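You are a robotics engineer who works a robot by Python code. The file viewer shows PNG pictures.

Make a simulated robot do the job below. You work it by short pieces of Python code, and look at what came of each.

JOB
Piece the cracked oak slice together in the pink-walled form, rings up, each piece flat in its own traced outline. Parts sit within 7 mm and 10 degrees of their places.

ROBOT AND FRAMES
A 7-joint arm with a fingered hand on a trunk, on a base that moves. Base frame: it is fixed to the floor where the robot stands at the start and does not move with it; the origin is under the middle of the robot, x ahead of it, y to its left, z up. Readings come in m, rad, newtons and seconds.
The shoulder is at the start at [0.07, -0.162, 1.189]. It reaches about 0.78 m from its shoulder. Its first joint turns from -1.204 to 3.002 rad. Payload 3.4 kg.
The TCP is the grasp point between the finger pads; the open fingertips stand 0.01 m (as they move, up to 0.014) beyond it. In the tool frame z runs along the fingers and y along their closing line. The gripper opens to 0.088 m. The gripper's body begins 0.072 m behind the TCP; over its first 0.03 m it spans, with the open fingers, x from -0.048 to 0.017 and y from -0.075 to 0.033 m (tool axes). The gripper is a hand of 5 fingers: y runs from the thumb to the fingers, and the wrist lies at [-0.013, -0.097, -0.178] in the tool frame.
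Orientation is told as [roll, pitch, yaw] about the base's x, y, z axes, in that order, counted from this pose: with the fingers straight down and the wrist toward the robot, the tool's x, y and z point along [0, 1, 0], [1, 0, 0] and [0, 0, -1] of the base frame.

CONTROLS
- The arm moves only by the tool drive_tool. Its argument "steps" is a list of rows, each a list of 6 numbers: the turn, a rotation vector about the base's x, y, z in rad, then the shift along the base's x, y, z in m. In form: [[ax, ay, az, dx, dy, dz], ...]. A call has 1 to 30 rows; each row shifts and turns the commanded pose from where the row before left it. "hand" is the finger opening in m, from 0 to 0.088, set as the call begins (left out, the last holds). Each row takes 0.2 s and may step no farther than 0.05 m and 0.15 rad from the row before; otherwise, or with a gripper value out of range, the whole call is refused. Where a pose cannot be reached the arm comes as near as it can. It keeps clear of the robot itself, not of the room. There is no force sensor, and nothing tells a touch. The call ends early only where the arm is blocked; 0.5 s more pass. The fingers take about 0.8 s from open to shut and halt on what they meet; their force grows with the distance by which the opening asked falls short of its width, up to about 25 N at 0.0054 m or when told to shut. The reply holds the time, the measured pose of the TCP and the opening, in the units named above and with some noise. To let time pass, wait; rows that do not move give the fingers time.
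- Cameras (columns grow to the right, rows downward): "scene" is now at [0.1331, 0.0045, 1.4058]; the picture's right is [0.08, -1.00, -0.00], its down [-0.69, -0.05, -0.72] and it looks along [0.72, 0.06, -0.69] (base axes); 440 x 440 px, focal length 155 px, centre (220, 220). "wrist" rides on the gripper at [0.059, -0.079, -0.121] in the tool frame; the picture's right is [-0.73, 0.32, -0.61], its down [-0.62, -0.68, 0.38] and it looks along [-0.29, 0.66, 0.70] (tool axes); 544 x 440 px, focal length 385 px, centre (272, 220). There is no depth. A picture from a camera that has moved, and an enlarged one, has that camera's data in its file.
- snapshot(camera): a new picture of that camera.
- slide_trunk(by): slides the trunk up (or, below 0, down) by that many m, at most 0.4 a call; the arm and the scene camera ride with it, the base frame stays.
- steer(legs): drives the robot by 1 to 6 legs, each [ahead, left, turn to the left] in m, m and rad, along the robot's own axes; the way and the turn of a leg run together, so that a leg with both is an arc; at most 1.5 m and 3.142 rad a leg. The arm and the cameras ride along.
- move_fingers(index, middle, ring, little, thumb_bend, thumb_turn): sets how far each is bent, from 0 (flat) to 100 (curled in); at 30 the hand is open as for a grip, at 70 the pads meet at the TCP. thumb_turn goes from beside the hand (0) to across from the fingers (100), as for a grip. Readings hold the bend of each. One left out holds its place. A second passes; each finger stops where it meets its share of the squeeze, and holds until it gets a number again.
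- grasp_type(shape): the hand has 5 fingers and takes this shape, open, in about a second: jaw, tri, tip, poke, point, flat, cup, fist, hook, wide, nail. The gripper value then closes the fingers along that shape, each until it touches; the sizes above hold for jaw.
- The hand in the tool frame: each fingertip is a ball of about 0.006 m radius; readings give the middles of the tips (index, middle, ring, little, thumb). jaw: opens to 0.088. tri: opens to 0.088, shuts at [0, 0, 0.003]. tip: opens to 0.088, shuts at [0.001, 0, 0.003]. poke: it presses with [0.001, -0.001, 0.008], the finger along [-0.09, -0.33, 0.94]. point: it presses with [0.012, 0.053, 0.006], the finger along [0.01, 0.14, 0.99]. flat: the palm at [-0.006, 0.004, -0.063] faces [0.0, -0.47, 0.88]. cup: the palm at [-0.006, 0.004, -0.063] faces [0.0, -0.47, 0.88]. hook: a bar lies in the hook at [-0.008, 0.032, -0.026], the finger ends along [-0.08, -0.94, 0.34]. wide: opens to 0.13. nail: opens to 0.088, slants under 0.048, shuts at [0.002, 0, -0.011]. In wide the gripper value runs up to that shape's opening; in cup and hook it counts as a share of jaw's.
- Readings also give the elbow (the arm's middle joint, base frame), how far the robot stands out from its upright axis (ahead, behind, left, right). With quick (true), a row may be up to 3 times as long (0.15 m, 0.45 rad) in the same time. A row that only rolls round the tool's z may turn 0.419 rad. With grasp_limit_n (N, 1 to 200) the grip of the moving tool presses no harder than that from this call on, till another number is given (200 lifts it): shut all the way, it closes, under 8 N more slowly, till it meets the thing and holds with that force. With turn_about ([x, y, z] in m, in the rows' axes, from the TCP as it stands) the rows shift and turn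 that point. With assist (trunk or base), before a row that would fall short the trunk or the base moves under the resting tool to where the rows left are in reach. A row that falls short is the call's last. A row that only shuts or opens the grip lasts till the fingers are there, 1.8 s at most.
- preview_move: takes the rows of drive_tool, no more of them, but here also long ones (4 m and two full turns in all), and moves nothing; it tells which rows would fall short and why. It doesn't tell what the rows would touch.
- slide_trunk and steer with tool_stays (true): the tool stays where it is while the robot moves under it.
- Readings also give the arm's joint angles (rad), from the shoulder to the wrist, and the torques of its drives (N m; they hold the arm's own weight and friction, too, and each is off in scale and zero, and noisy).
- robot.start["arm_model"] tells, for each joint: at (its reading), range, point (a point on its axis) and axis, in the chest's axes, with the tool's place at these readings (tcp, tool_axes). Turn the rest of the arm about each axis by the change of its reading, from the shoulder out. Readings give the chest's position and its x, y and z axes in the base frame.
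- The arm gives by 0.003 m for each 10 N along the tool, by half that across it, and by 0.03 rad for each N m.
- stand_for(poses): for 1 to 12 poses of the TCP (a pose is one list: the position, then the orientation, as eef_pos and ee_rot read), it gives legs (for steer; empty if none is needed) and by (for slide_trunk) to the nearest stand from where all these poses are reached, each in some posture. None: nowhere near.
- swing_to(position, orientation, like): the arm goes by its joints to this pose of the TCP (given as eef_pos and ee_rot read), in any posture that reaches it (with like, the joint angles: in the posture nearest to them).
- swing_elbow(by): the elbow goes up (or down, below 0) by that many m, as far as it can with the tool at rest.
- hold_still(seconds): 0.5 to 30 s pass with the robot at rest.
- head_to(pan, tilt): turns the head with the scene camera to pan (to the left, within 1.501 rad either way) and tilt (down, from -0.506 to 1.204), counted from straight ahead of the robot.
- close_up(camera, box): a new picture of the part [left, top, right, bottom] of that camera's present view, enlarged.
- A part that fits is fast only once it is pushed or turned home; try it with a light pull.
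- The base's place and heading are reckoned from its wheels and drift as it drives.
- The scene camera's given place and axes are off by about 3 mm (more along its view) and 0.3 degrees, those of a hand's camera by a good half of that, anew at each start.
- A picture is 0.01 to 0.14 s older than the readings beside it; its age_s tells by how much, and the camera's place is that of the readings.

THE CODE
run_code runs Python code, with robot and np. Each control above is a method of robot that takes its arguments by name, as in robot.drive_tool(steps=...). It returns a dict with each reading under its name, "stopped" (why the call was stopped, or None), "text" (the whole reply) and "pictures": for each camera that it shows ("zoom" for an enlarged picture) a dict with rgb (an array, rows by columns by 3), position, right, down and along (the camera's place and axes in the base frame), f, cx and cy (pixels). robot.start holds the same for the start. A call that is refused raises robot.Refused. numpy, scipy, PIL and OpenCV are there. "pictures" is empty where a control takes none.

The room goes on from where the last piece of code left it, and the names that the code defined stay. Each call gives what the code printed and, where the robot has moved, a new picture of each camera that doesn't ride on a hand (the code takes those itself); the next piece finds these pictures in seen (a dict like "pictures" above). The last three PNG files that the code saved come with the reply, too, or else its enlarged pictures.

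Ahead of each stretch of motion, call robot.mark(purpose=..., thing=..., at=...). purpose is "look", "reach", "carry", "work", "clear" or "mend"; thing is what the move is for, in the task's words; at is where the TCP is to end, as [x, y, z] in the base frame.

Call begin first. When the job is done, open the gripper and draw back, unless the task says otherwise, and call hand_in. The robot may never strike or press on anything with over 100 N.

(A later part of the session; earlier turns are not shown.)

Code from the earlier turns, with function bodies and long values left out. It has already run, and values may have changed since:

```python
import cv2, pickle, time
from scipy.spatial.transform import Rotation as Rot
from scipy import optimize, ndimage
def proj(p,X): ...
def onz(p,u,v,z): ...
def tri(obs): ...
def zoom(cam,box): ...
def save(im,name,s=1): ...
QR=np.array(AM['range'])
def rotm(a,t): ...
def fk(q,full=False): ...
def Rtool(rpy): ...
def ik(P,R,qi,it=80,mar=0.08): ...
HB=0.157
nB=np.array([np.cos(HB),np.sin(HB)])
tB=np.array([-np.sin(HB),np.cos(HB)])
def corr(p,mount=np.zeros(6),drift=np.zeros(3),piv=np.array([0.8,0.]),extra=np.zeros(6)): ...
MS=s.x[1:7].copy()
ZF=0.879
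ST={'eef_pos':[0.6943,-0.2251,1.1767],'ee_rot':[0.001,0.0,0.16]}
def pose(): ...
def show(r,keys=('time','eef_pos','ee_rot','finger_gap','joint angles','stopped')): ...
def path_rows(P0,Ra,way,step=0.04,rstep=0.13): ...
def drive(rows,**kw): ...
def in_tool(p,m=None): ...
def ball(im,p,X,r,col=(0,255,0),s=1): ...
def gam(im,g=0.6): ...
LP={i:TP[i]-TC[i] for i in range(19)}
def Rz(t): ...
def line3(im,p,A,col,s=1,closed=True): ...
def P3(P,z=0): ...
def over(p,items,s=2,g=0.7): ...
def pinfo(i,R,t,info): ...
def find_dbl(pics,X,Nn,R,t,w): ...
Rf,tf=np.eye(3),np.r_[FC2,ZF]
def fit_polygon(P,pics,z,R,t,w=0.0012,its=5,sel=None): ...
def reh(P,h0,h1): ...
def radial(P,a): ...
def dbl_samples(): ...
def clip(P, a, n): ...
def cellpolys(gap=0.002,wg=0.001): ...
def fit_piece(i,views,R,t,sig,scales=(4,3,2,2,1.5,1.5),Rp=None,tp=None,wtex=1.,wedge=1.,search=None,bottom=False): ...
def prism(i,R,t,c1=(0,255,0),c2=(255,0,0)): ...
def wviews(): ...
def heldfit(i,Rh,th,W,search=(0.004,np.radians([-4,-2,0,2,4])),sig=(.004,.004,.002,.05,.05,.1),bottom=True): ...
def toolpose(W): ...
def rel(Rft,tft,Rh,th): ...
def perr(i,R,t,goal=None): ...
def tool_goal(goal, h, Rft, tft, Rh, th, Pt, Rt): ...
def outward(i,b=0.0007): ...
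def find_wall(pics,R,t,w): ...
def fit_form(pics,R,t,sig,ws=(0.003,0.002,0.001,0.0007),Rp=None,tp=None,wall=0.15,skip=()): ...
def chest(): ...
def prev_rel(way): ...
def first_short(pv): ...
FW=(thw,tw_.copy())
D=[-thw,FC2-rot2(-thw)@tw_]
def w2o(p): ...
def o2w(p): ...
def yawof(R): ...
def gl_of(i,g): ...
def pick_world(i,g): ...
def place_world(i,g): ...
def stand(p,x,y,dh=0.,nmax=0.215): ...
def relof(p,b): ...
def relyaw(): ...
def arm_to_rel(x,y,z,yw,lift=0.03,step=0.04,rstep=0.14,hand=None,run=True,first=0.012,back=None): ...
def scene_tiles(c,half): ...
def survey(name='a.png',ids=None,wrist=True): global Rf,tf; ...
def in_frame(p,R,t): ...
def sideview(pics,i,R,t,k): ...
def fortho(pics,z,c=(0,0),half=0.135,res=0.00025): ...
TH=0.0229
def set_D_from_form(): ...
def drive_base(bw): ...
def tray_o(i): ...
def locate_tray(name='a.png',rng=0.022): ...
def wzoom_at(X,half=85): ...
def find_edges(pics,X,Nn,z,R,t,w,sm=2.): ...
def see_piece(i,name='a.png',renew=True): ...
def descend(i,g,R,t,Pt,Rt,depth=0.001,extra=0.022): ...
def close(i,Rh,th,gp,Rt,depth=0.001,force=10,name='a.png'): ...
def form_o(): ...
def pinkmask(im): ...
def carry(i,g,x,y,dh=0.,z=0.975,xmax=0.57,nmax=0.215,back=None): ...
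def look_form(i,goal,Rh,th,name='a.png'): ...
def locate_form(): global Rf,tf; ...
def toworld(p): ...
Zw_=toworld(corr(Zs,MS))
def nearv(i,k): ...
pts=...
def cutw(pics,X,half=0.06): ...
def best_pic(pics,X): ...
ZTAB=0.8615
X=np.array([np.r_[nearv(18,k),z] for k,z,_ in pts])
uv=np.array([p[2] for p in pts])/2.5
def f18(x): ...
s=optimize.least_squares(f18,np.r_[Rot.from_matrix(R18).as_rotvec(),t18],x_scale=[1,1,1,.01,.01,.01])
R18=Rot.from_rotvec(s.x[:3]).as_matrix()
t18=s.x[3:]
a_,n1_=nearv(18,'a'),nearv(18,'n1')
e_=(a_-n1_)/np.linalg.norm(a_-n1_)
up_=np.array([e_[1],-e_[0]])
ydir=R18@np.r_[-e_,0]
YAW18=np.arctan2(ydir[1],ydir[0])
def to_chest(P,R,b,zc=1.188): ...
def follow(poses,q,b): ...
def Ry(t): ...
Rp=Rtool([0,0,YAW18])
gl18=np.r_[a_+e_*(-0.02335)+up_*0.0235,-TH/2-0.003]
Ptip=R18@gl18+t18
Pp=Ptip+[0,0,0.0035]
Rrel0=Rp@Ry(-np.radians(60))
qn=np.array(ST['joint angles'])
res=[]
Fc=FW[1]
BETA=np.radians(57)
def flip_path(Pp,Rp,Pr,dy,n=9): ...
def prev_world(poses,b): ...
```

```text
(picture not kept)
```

```python
Zh=zoom('scene',[235,150,335,250]); p=corr(Zh,MS); im=cv2.resize(gam(p['rgb'],0.7),None,fx=2.5,fy=2.5,interpolation=cv2.INTER_CUBIC)
for z in(1.012,0.994): line3(im,p,np.array([np.r_[w2o(0.927*nB+v*tB),z] for v in(0.0,0.6)]),(255,0,0),2.5,False)
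Pt,Rt=pose()
ax=np.array([0,0.6024,0.7982]); wc=np.array([-0.013,-0.097,-0.178]); t_=np.linspace(0,2*np.pi,40)
for d,rr in((0,0.045),(0.045,0.04)):
    line3(im,p,(wc+ax*d+rr*(np.outer(np.cos(t_),[1,0,0])+np.outer(np.sin(t_),np.cross(ax,[1,0,0]))))@Rt.T+Pt,(0,255,0),2.5)
ball(im,p,Rt@np.array([0.0625,-0.087,-0.129])+Pt,0.022,(255,255,0),2.5)
save(im,'a.png')
```

```text
at 42 s; pictures: a.png
```

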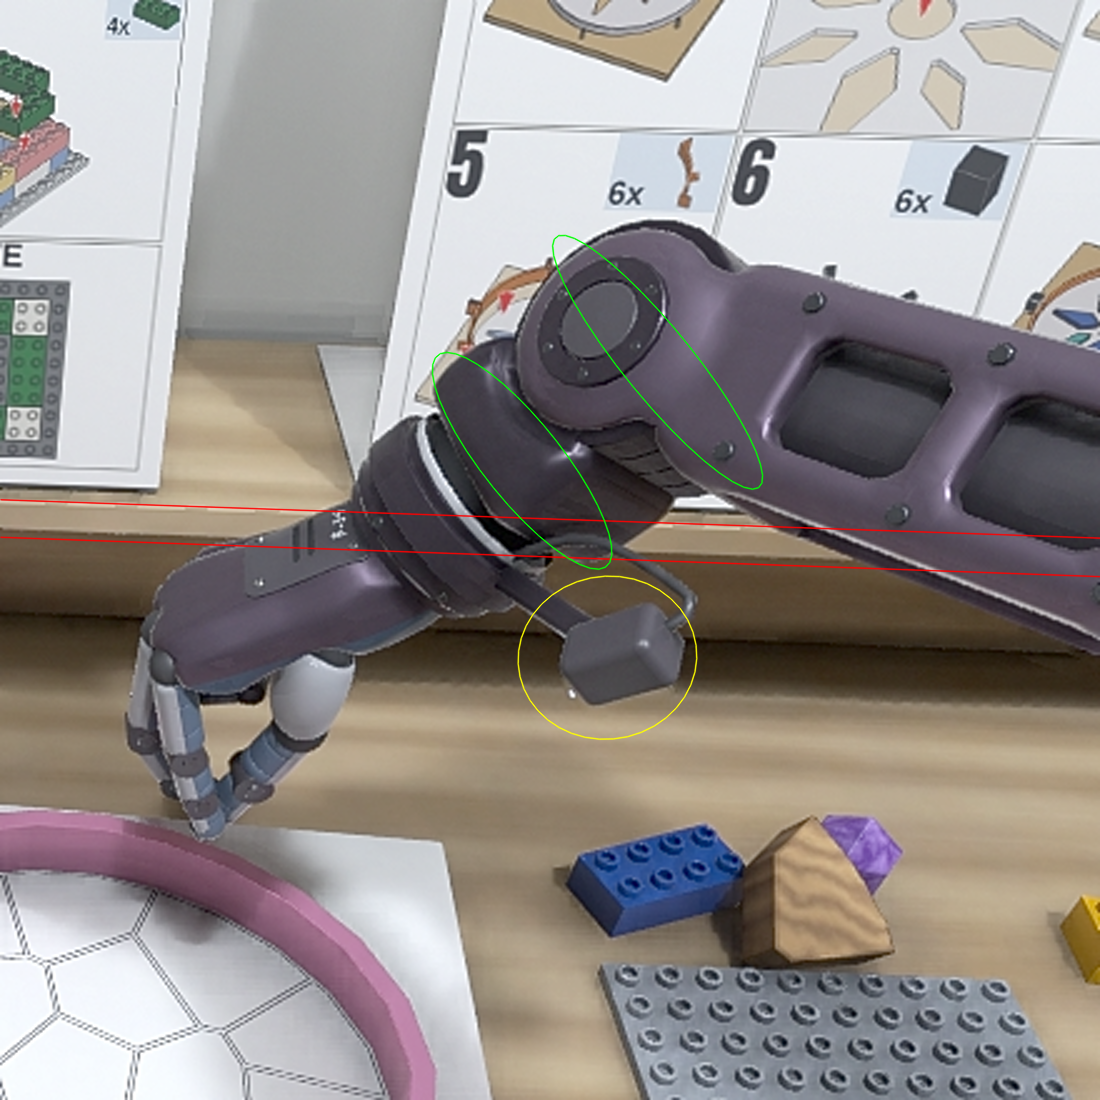

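```python
b=np.r_[0.212*nB+0.18*tB,HB+np.radians(25)]
robot.mark(purpose='mend',thing='fallen oak piece 18',at=[*map(float,w2o(Pp)),float(Pp[2])])
x,y=relof(Pp[:2]-0.035*nB,b); print(x,y)
r=arm_to_rel(x,y,0.975,YAW18-b[2],lift=0,hand=0.062); show(r)
drive_base(b); S=locate_form()
def wor(R,t): return Rz(D[0])@R,np.r_[w2o(t),t[2]]
Ro,to=wor(R18,t18)
W=wzoom_at(to,100); Pt,Rt=toolpose(W); vw=[in_frame(in_tool(p),Rt.T,-Rt.T@Pt) for p in W]
Sp=scene_tiles(to[:2],0.05)
save(over(vw[1],prism(18,Ro,to)),'a.png'); save(over(Sp[0],prism(18,Ro,to)),'b.png')
```

```text
0.51739366587722 -0.3084377198103143
{'time': 43.9, 'eef_pos': [0.705, 0.2908, 0.978], 'ee_rot': [-0.005, -0.001, 1.455], 'finger_gap': 0.0611, 'joint angles': [1.682, 1.072, -1.857, 1.251, 2.307, -1.171, -1.307], 'stopped': None}
leg [-0.08  -0.295  0.449] landed off [ 0.001 -0.005  0.022] None t 46.3
form: shift [-3.3  3.3  0. ] 0.31 {'lines': (1040, 0.04), 'wall': (507, 0.1), 'bad': 297}
base n,v [0.214 0.174] heading 26.0
at 46 s; pictures: scene, a.png, b.png
```

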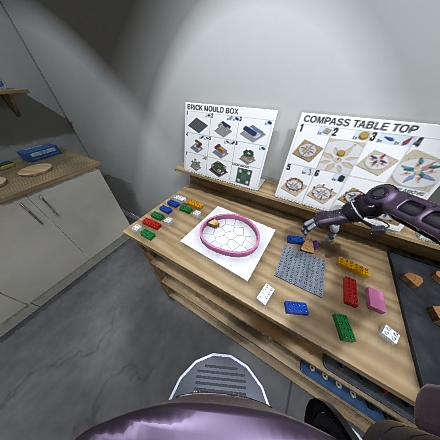

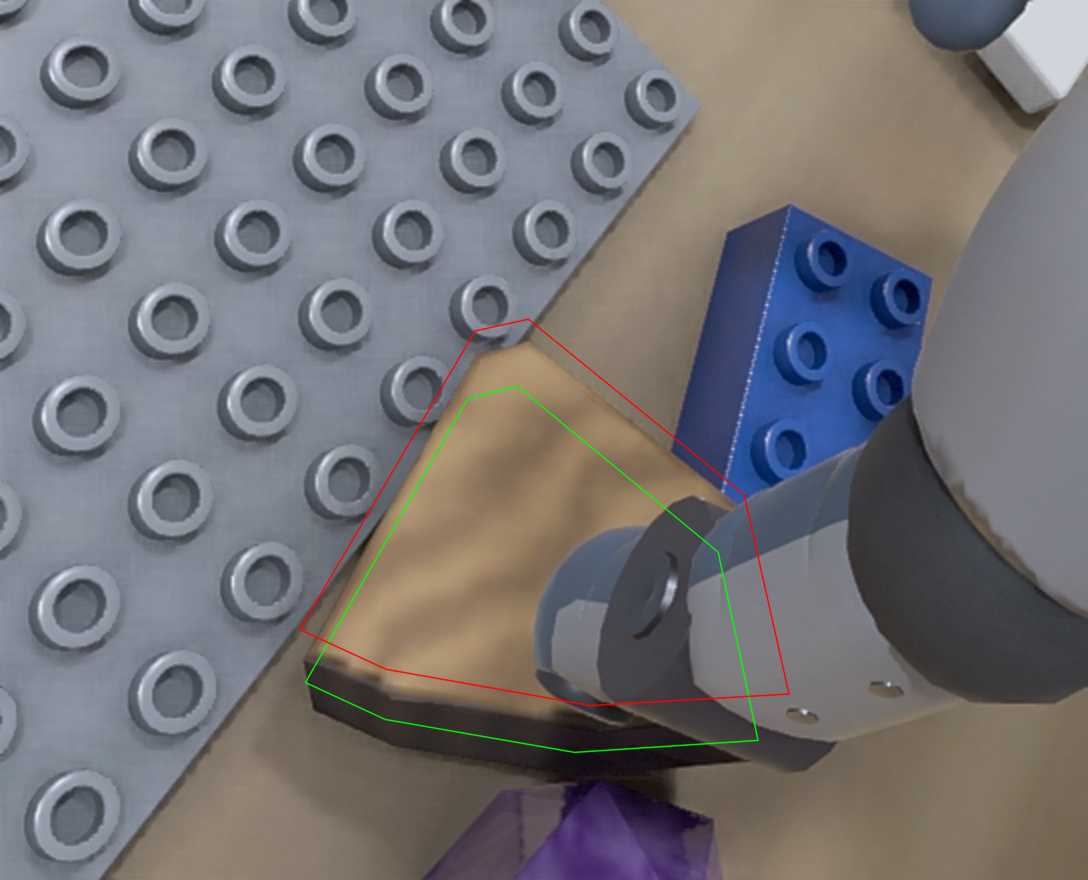

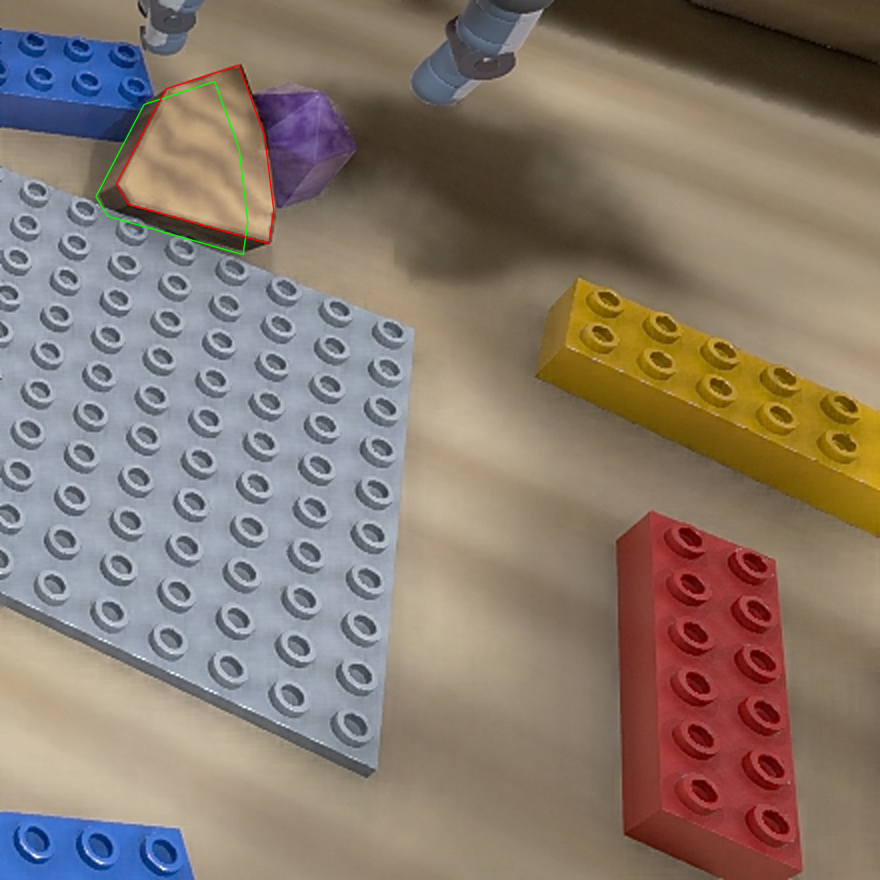

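```python
LPn={k:nearv(18,k) for k in('a','b','n1','n2','n3')}; LPn['k1']=LP[18][0]
ow=[('n2',-TH,(527,342)),('n1',-TH,(478,357)),('a',-TH,(304,658)),('k1',-TH,(390,697)),('a',0,(312,711)),('k1',0,(398,745))]
os_=[('b',-TH,(241,66)),('n3',-TH,(167,88)),('n2',-TH,(117,184)),('n1',-TH,(130,205)),('a',-TH,(270,243)),('n2',0,(96,197))]
def f18(x):
    R=Rot.from_rotvec(x[:3]).as_matrix(); r=[]
    for p,o,w in((vw[1],ow,1/3),(Sp[0],os_,0.3)):
        r.append(w*(proj(p,np.array([np.r_[LPn[k],z] for k,z,_ in o])@R.T+x[3:])-np.array([q[2] for q in o])/2).ravel())
    return np.concatenate(r)
s=optimize.least_squares(f18,np.r_[Rot.from_matrix(Ro).as_rotvec(),to],x_scale=[1,1,1,.01,.01,.01]); print(s.fun,(s.x[3:]-to)*1e3); Ro=Rot.from_rotvec(s.x[:3]).as_matrix(); to=s.x[3:]
print(Ro[:,2],(P3(LP[18])@Ro.T+to)[:,2])
yd=Ro@np.r_[-e_,0]; print(yd); Rp=Rtool([0,0,np.arctan2(yd[1],yd[0])]); gl18=np.r_[a_+e_*(-0.02335)+up_*0.0225,-TH/2-0.003]; Pp=Ro@gl18+to+[0,0,0.0035]+Rp[:,1]*0.0008
tips=[[0.0066,0.034,0.0037],[-0.0066,0.034,0.0032],[0.0003,-0.0356,0.0026]]
for p,nm in((vw[1],'a.png'),(Sp[0],'b.png')):
    im=over(p,prism(18,Ro,to))
    for X_ in tips: ball(im,p,Rp@np.array(X_)+Pp,0.0065,(255,255,0),2)
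    save(im,nm)
cr=np.r_[w2o([0.856,0.227]),0.885]; print('crystal in tool',Rp.T@(cr-Pp))
```

```text
[ 0.1811  0.3208 -0.4615  0.0055  0.1149  0.0265  0.0829 -0.1754  0.5408 -0.2044 -0.5781 -0.0221 -0.1332 -0.2496  0.0673  0.138   0.1673  0.0982  0.0489
 -0.0238 -0.0477  0.0111  0.2624 -0.294 ] [ 3.6398 -0.0794 -2.2712]
[ 0.4514  0.1625 -0.8774] [0.8642 0.8586 0.8585 0.8613 0.8793 0.8866 0.8759]
[-0.3412  0.94   -0.0014]
crystal in tool [-0.0275 -0.0334  0.0005]
at 46 s; pictures: a.png, b.png
```

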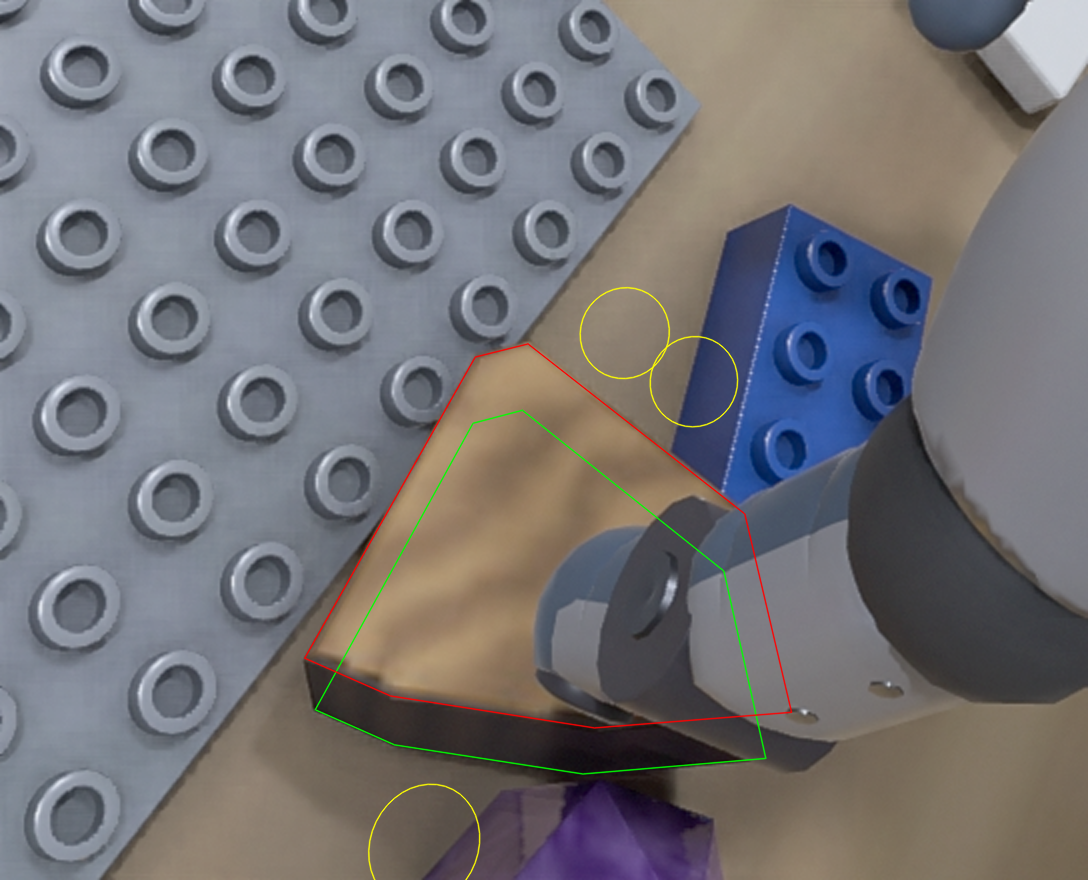

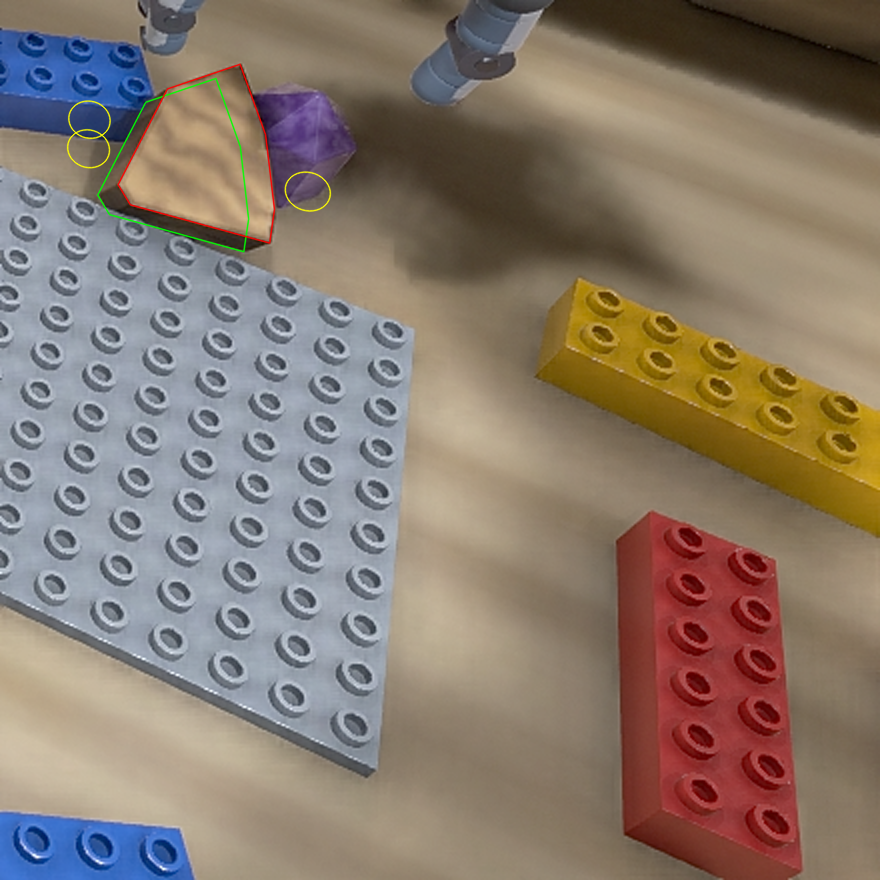

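```python
X_,r_=tri([(vw[1],600/2,783/2),(Sp[0],318/2,92/2)]); print('apex',X_,r_,Rp.T@(X_-Pp))
rows=path_rows(Pt,Rt,[(Pp+[0,0,0.045],Rp)],step=0.025)+[[0,0,0,0,0,-0.014],[0,0,0,0,0,-0.006]]
print(robot.preview_move(steps=rows)['text']); r=drive(rows,hand=0.057); show(r)
W=wzoom_at(to,110); Pt,Rt=toolpose(W); vw=[in_frame(in_tool(p),Rt.T,-Rt.T@Pt) for p in W]; Sp=scene_tiles(to[:2],0.05); print(Pt-Pp)
for p,nm in((vw[1],'a.png'),(Sp[0],'b.png')):
    im=over(p,prism(18,Ro,to))
    for k in(0,1,4): ball(im,p,Rt@np.array(ST['fingertips'][k])+Pt-[0,0,0.025],0.0065,(255,255,0),2); ball(im,p,Rt@np.array(ST['fingertips'][k])+Pt,0.0065,(0,255,255),2)
    save(im,nm)
```

```text
apex [0.8305 0.2478 0.9203] [array([21.1, -4.3]), array([2.9, 6.8])] [-0.0037 -0.026  -0.0348]
every row is in reach
fingertips at the last pose, as now bent (base frame): [[0.799, 0.301, 0.906], [0.813, 0.307, 0.907], [0.84, 0.271, 0.956], [0.85, 0.274, 0.963], [0.831, 0.234, 0.908]]
{'time': 47.7, 'eef_pos': [0.8184, 0.2697, 0.9111], 'ee_rot': [0.001, 0.001, 1.924], 'finger_gap': 0.0577, 'joint angles': [1.47, 0.911, -1.791, 0.915, 2.379, -1.187, -1.524], 'stopped': None}
[-0.     -0.0011  0.0259]
at 48 s; pictures: scene, a.png, b.png
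```

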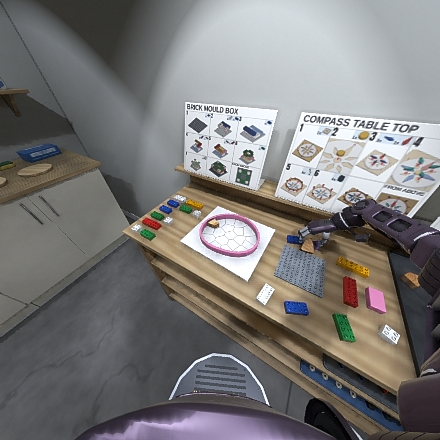

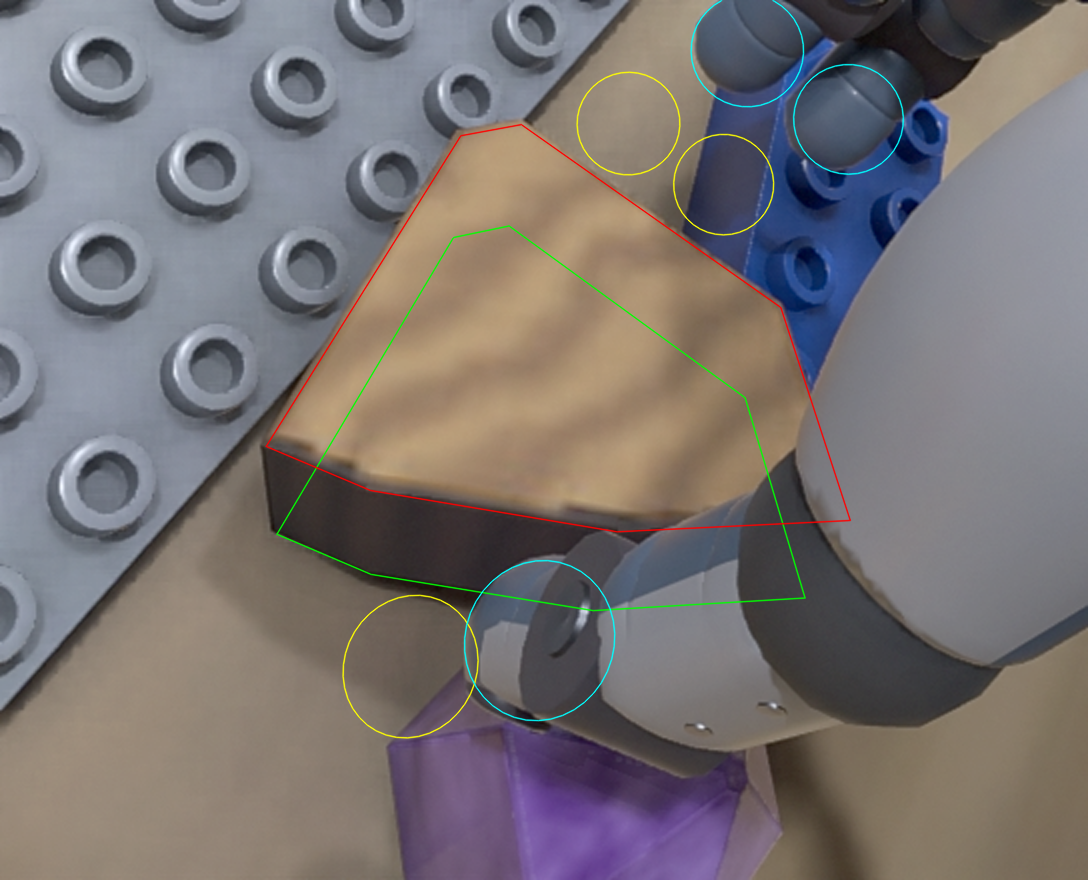

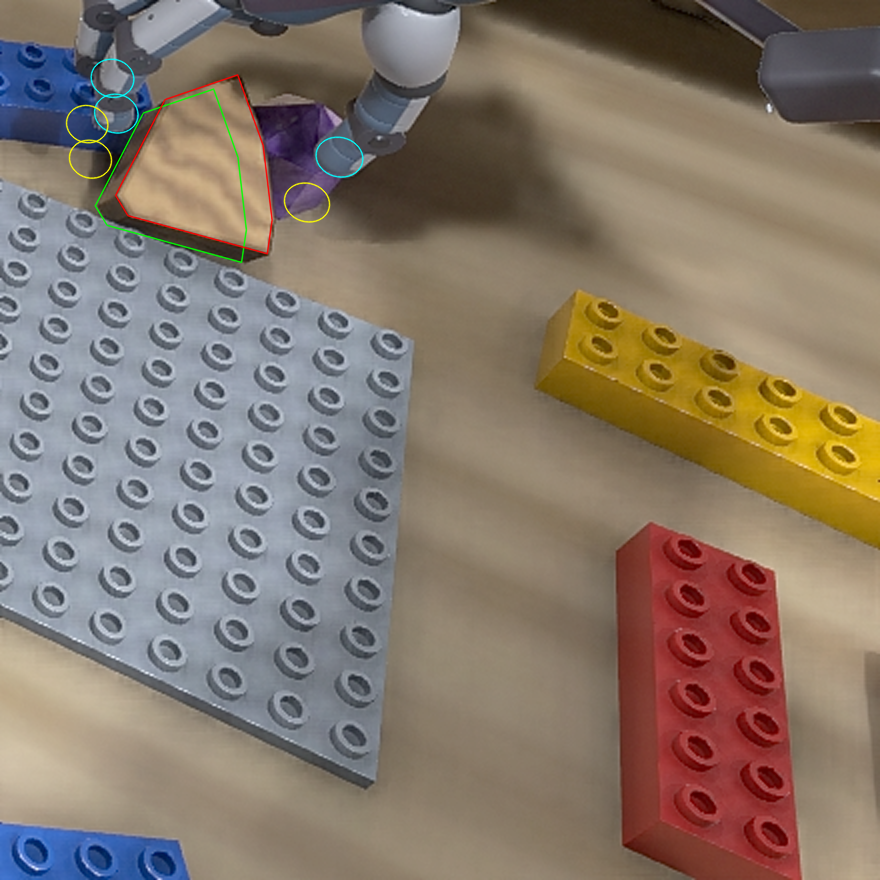

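```python
X_,r_=tri([(vw[1],740/2,775/2),(Sp[0],320/2,104/2)]); print('apex',X_,r_,Rp.T@(X_-Pp))
bv=onz(vw[1],387/2,745/2,0.8595); print('base vertex',Rp.T@(bv-Pp))
for z in(0.885,0.89,0.895): print('shoulder',z,Rp.T@(onz(vw[1],505/2,727/2,z)-Pp))
ok=(Rp.T@(bv-Pp))[0]<-0.011 and (Rp.T@(onz(vw[1],505/2,727/2,0.89)-Pp))[0]<-0.011
if ok:
    d=Pp-Pt; rows=[[0,0,0,*map(float,d*f)] for f in(0.5,0.33,0.17)]
    r=drive(rows); show(r)
    W=wzoom_at(to,110); Pt,Rt=toolpose(W); vw=[in_frame(in_tool(p),Rt.T,-Rt.T@Pt) for p in W]; print(Pt-Pp)
    save(over(vw[1],prism(18,Ro,to)),'a.png')
```

```text
apex [0.8549 0.2482 0.9033] [array([ 0.5, -0. ]), array([0. , 0.2])] [-0.0267 -0.0339 -0.0178]
base vertex [-0.0101 -0.0369  0.026 ]
shoulder 0.885 [-0.0105 -0.0363  0.0005]
shoulder 0.89 [-0.0082 -0.0378 -0.0045]
shoulder 0.895 [-0.0058 -0.0393 -0.0095]
at 48 s; pictures: none, as the robot has not moved
```

```python
Pp2=Pp+Rp[:,0]*0.0018; d=Pp2-Pt; rows=[[0,0,0,*map(float,d*f)] for f in(0.5,0.33,0.17)]
r=drive(rows); show(r)
W=wzoom_at(to,110); Pt,Rt=toolpose(W); vw=[in_frame(in_tool(p),Rt.T,-Rt.T@Pt) for p in W]; print(Rp.T@(Pt-Pp2))
save(over(vw[1],prism(18,Ro,to)),'a.png')
def tips3(): return [ST['fingertips'][k] for k in(0,1,4)]
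if np.linalg.norm(Pt-Pp2)<0.003:
    r=drive([[0]*6],hand=0.0,grasp_limit_n=4); print(r['time'],r['finger_gap'],tips3())
    W=wzoom_at(to,110); Pt,Rt=toolpose(W); vw=[in_frame(in_tool(p),Rt.T,-Rt.T@Pt) for p in W]; save(over(vw[1],prism(18,Ro,to)),'b.png')
```

```text
{'time': 48.7, 'eef_pos': [0.8173, 0.2708, 0.8863], 'ee_rot': [0.001, 0.001, 1.924], 'finger_gap': 0.0577, 'joint angles': [1.4, 0.887, -1.766, 0.871, 2.386, -1.162, -1.567], 'stopped': None}
[-0.0004  0.0009 -0.0002]
50.1 0.0387 [[0.0068, 0.0255, 0.0024], [-0.0074, 0.0208, 0.0032], [-0.0001, -0.0299, 0.0031]]
at 50 s; pictures: scene, a.png, b.png
```

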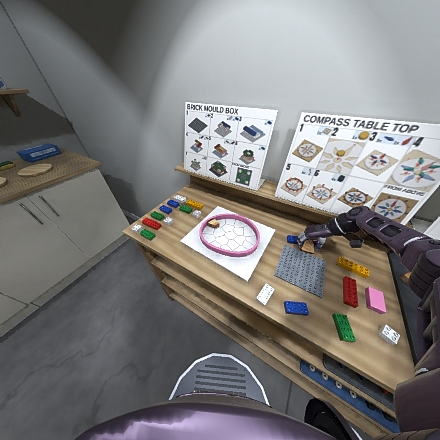

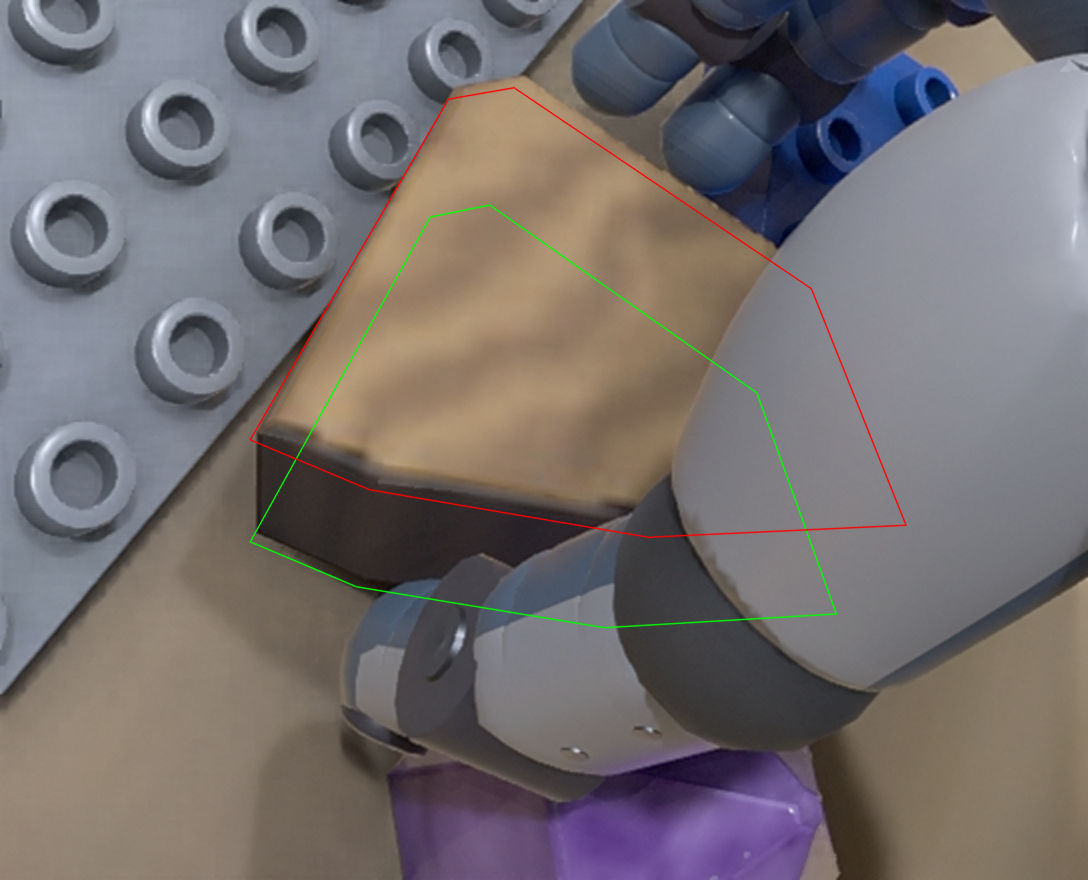

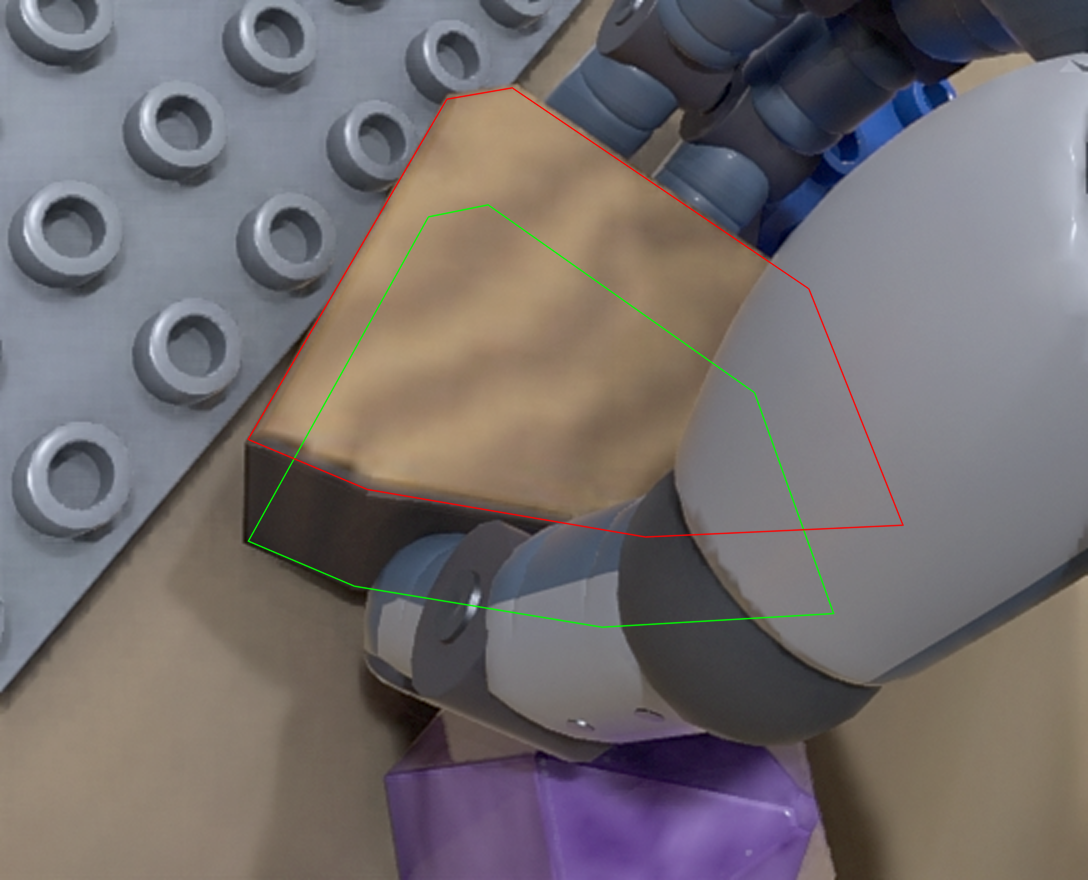

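```python
Rh,th=Rt.T@Ro,Rt.T@(to-Pt)
bk=Rp[:,0]
r=drive([[0,0,0,*map(float,bk*0.002+[0,0,0.01])],[0,0,0,*map(float,bk*0.008+[0,0,0.02])],[0,0,0,*map(float,bk*0.012+[0,0,0.012])]]); print(r['time'],r['finger_gap'],tips3())
W=wzoom_at(np.array(r['eef_pos']),110); v=[in_tool(p) for p in W]
save(over(v[1],prism(18,Rh,th)),'a.png')
```

```text
51.2 0.0371 [[0.0067, 0.0251, 0.0042], [-0.0074, 0.0208, 0.0032], [-0.0007, -0.0293, 0.0029]]
at 51 s; pictures: scene, a.png
```

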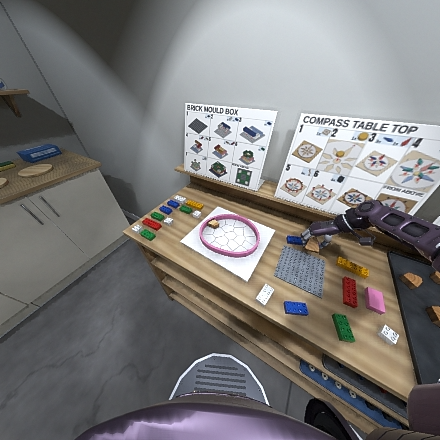

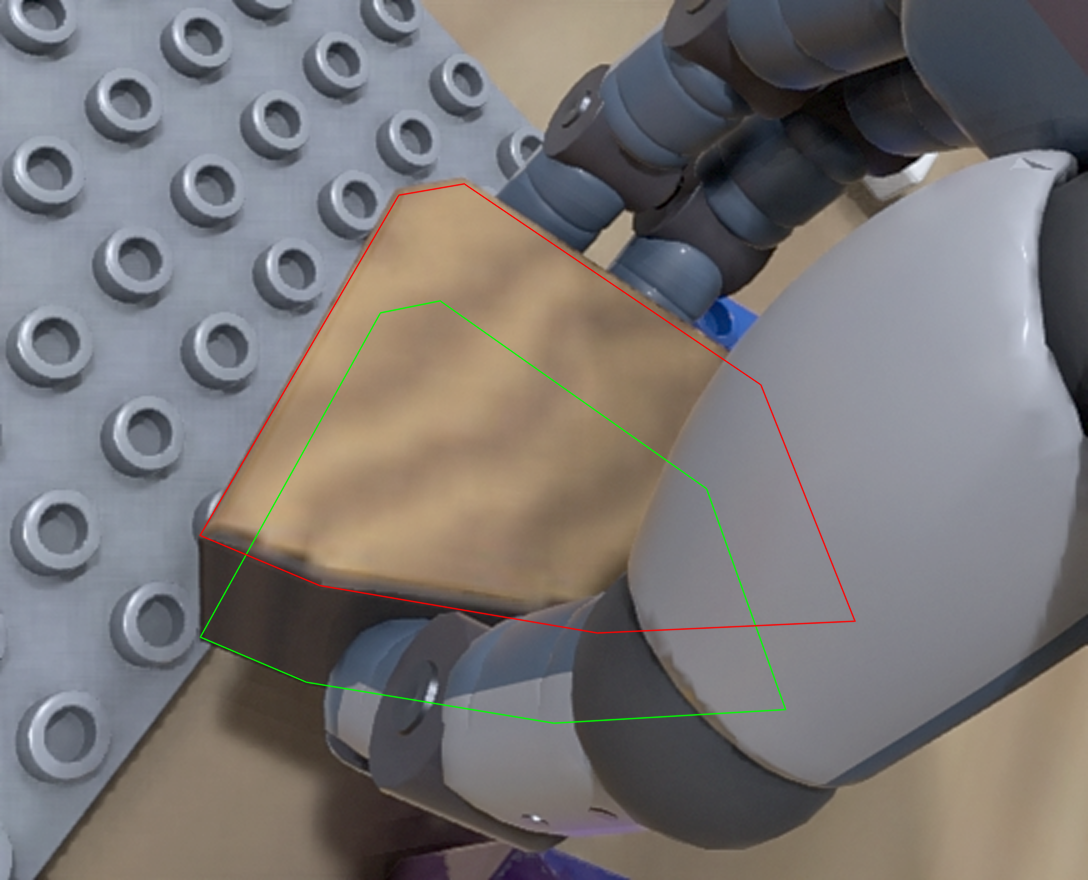

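```python
Pt,Rt=toolpose(W); BETA=np.radians(59); dy=np.radians(48)
Rend=Rz(dy)@Rp@Ry(-BETA); Vs=np.vstack([P3(LP[18]),P3(LP[18],-TH)])@Rh.T+th; low=(Vs@Rend.T)[:,2].min(); print('low',low,'normal',(Rend@Rh)[:,2])
back=Rz(dy)@Rp[:,0]; Pr=np.r_[tf[:2]+0.008*back[:2],ZF-low+0.001]
Ph=Pr+[0,0,0.042]; way=[]; n=9
for s_ in np.linspace(0,1,n+1)[1:]:
    u=s_**1.15; way.append((np.r_[Pt[:2]+(Ph-Pt)[:2]*u,Pt[2]+(Ph[2]-Pt[2])*min(1,2.5*s_)+0.012*np.sin(np.pi*s_)],Rz(dy*s_)@Rp@Ry(-BETA*s_)))
way+=[(Pr+[0,0,0.02],Rend),(Pr+[0,0,0.008],Rend)]
rows=path_rows(Pt,Rt,way,step=0.048,rstep=0.149); print(len(rows))
if len(rows)>13:
    n=11; way=[]
    for s_ in np.linspace(0,1,n+1)[1:]:
        u=s_**1.15; way.append((np.r_[Pt[:2]+(Ph-Pt)[:2]*u,Pt[2]+(Ph[2]-Pt[2])*min(1,2.5*s_)+0.012*np.sin(np.pi*s_)],Rz(dy*s_)@Rp@Ry(-BETA*s_)))
    way+=[(Pr+[0,0,0.02],Rend),(Pr+[0,0,0.008],Rend)]; rows=path_rows(Pt,Rt,way,step=0.048,rstep=0.149); print(len(rows))
pv=robot.preview_move(steps=rows); print(pv['text'])
if 'every row' in pv['text']:
    r=drive(rows); show(r); print(tips3())
    W=wzoom_at(np.array(r['eef_pos']),110); Pt,Rt=toolpose(W); save(over(in_tool(W[1]),prism(18,Rh,th)),'a.png')
    Sp=[corr(zoom('scene',[200,195,290,285]),MS)]; save(over(Sp[0],prism(18,Rt@Rh,Rt@th+Pt)),'b.png'); print(Pt-Pr)
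```

```text
low -0.024183916130011508 normal [ 0.3774  0.9251 -0.0409]
11
every row is in reach
fingertips at the last pose, as now bent (base frame): [[0.635, 0.556, 0.903], [0.641, 0.561, 0.917], [0.65, 0.513, 0.956], [0.652, 0.513, 0.966], [0.686, 0.537, 0.91]]
{'time': 53.9, 'eef_pos': [0.6593, 0.5446, 0.9116], 'ee_rot': [-1.028, -0.004, 2.754], 'finger_gap': 0.037, 'joint angles': [1.103, 0.648, -1.403, 1.412, 2.25, -0.539, -2.402], 'stopped': None}
[[0.0067, 0.0251, 0.0042], [-0.0074, 0.0208, 0.0032], [-0.0007, -0.0293, 0.0029]]
[ 0.0019 -0.001   0.0071]
at 54 s; pictures: scene, a.png, b.png
```

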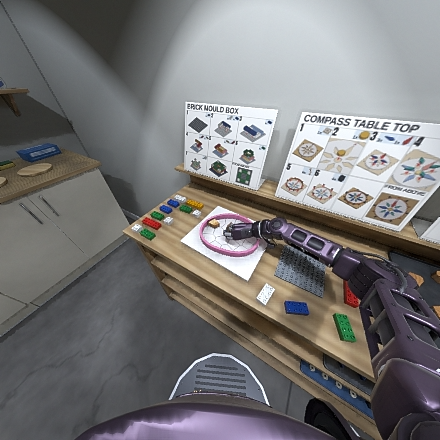

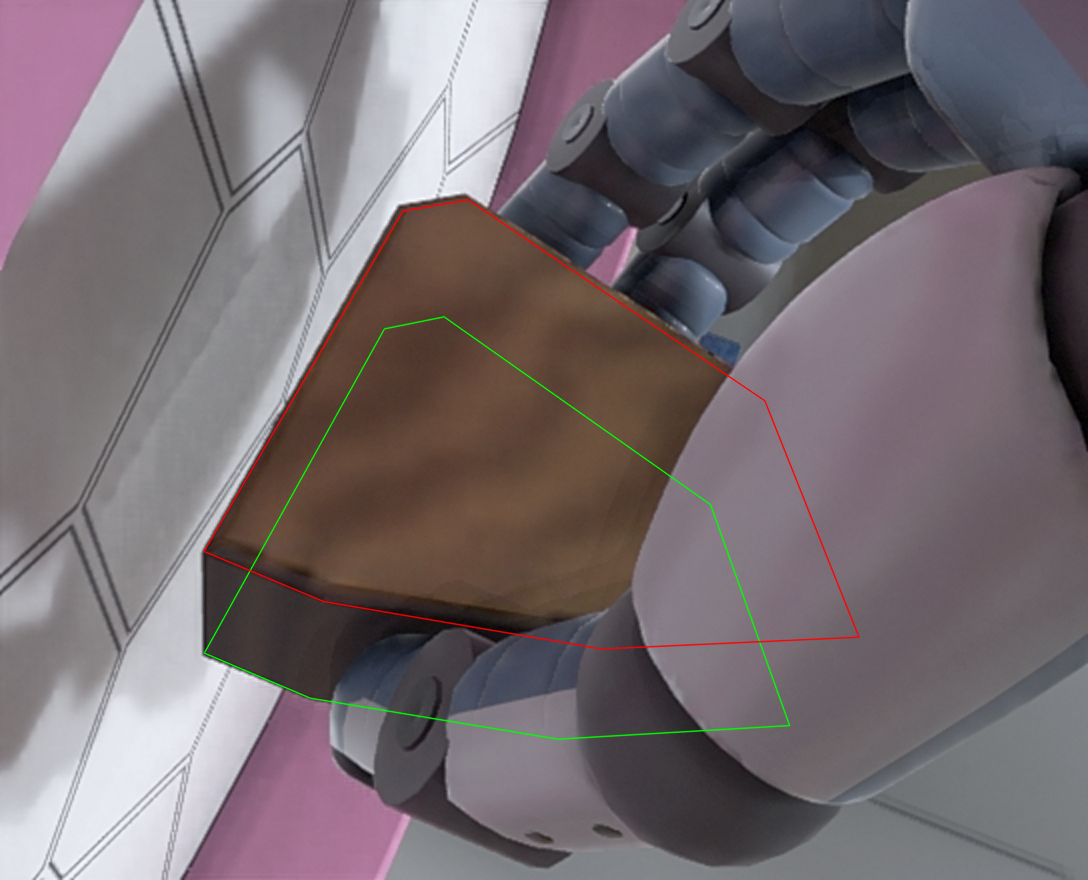

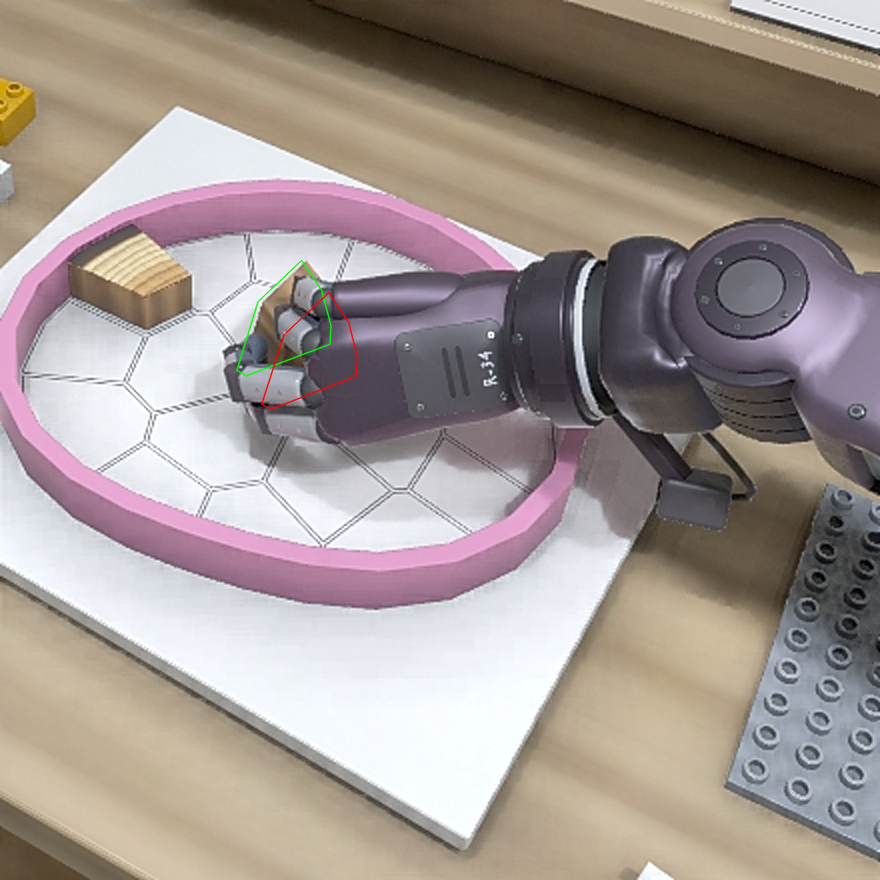

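```python
Rft,tft,info=fit_form([in_tool(p) for p in W],Rt.T@Rf,Rt.T@(tf-Pt),[.003,.003,.002,.004,.004,.01]); pinfo('form',Rf.T@Rt@Rft,Rt@tft+Pt-tf,info)
hz=((Vs-tft)@Rft)[:,2].min(); print('lowest',hz)
dz=float(np.clip(hz,0.005,0.010))
r=drive([[0,0,0,0,0,-dz*0.6],[0,0,0,0,0,-dz*0.4]]); show(r)
W=wzoom_at(np.array(r['eef_pos']),110); Pt,Rt=toolpose(W); save(over(in_tool(W[1]),prism(18,Rh,th)),'a.png'); Rs,ts=Rt@Rh,Rt@th+Pt
r=drive([[0]*6,[0]*6],hand=0.075); print(tips3())
W=wzoom_at(np.array(r['eef_pos']),110); save(over(in_tool(W[1]),prism(18,Rh,th)),'b.png')
```

```text
form [-0.14 -1.07 -1.14] [ 0.04 -0.11  0.05] {'lines': (487, 0.04), 'wall': (2, 0.08), 'bad': 84, 'sd': array([0.01, 0.05, 0.01, 0.01, 0.01, 0.02])}
lowest 0.009014869705146962
{'time': 54.7, 'eef_pos': [0.659, 0.5454, 0.902], 'ee_rot': [-1.025, -0.006, 2.753], 'finger_gap': 0.037, 'joint angles': [1.079, 0.635, -1.391, 1.396, 2.248, -0.539, -2.421], 'stopped': None}
[[0.0081, 0.0427, 0.0037], [-0.0074, 0.0428, 0.004], [0.0, -0.0453, 0.0024]]
at 56 s; pictures: scene, a.png, b.png
```

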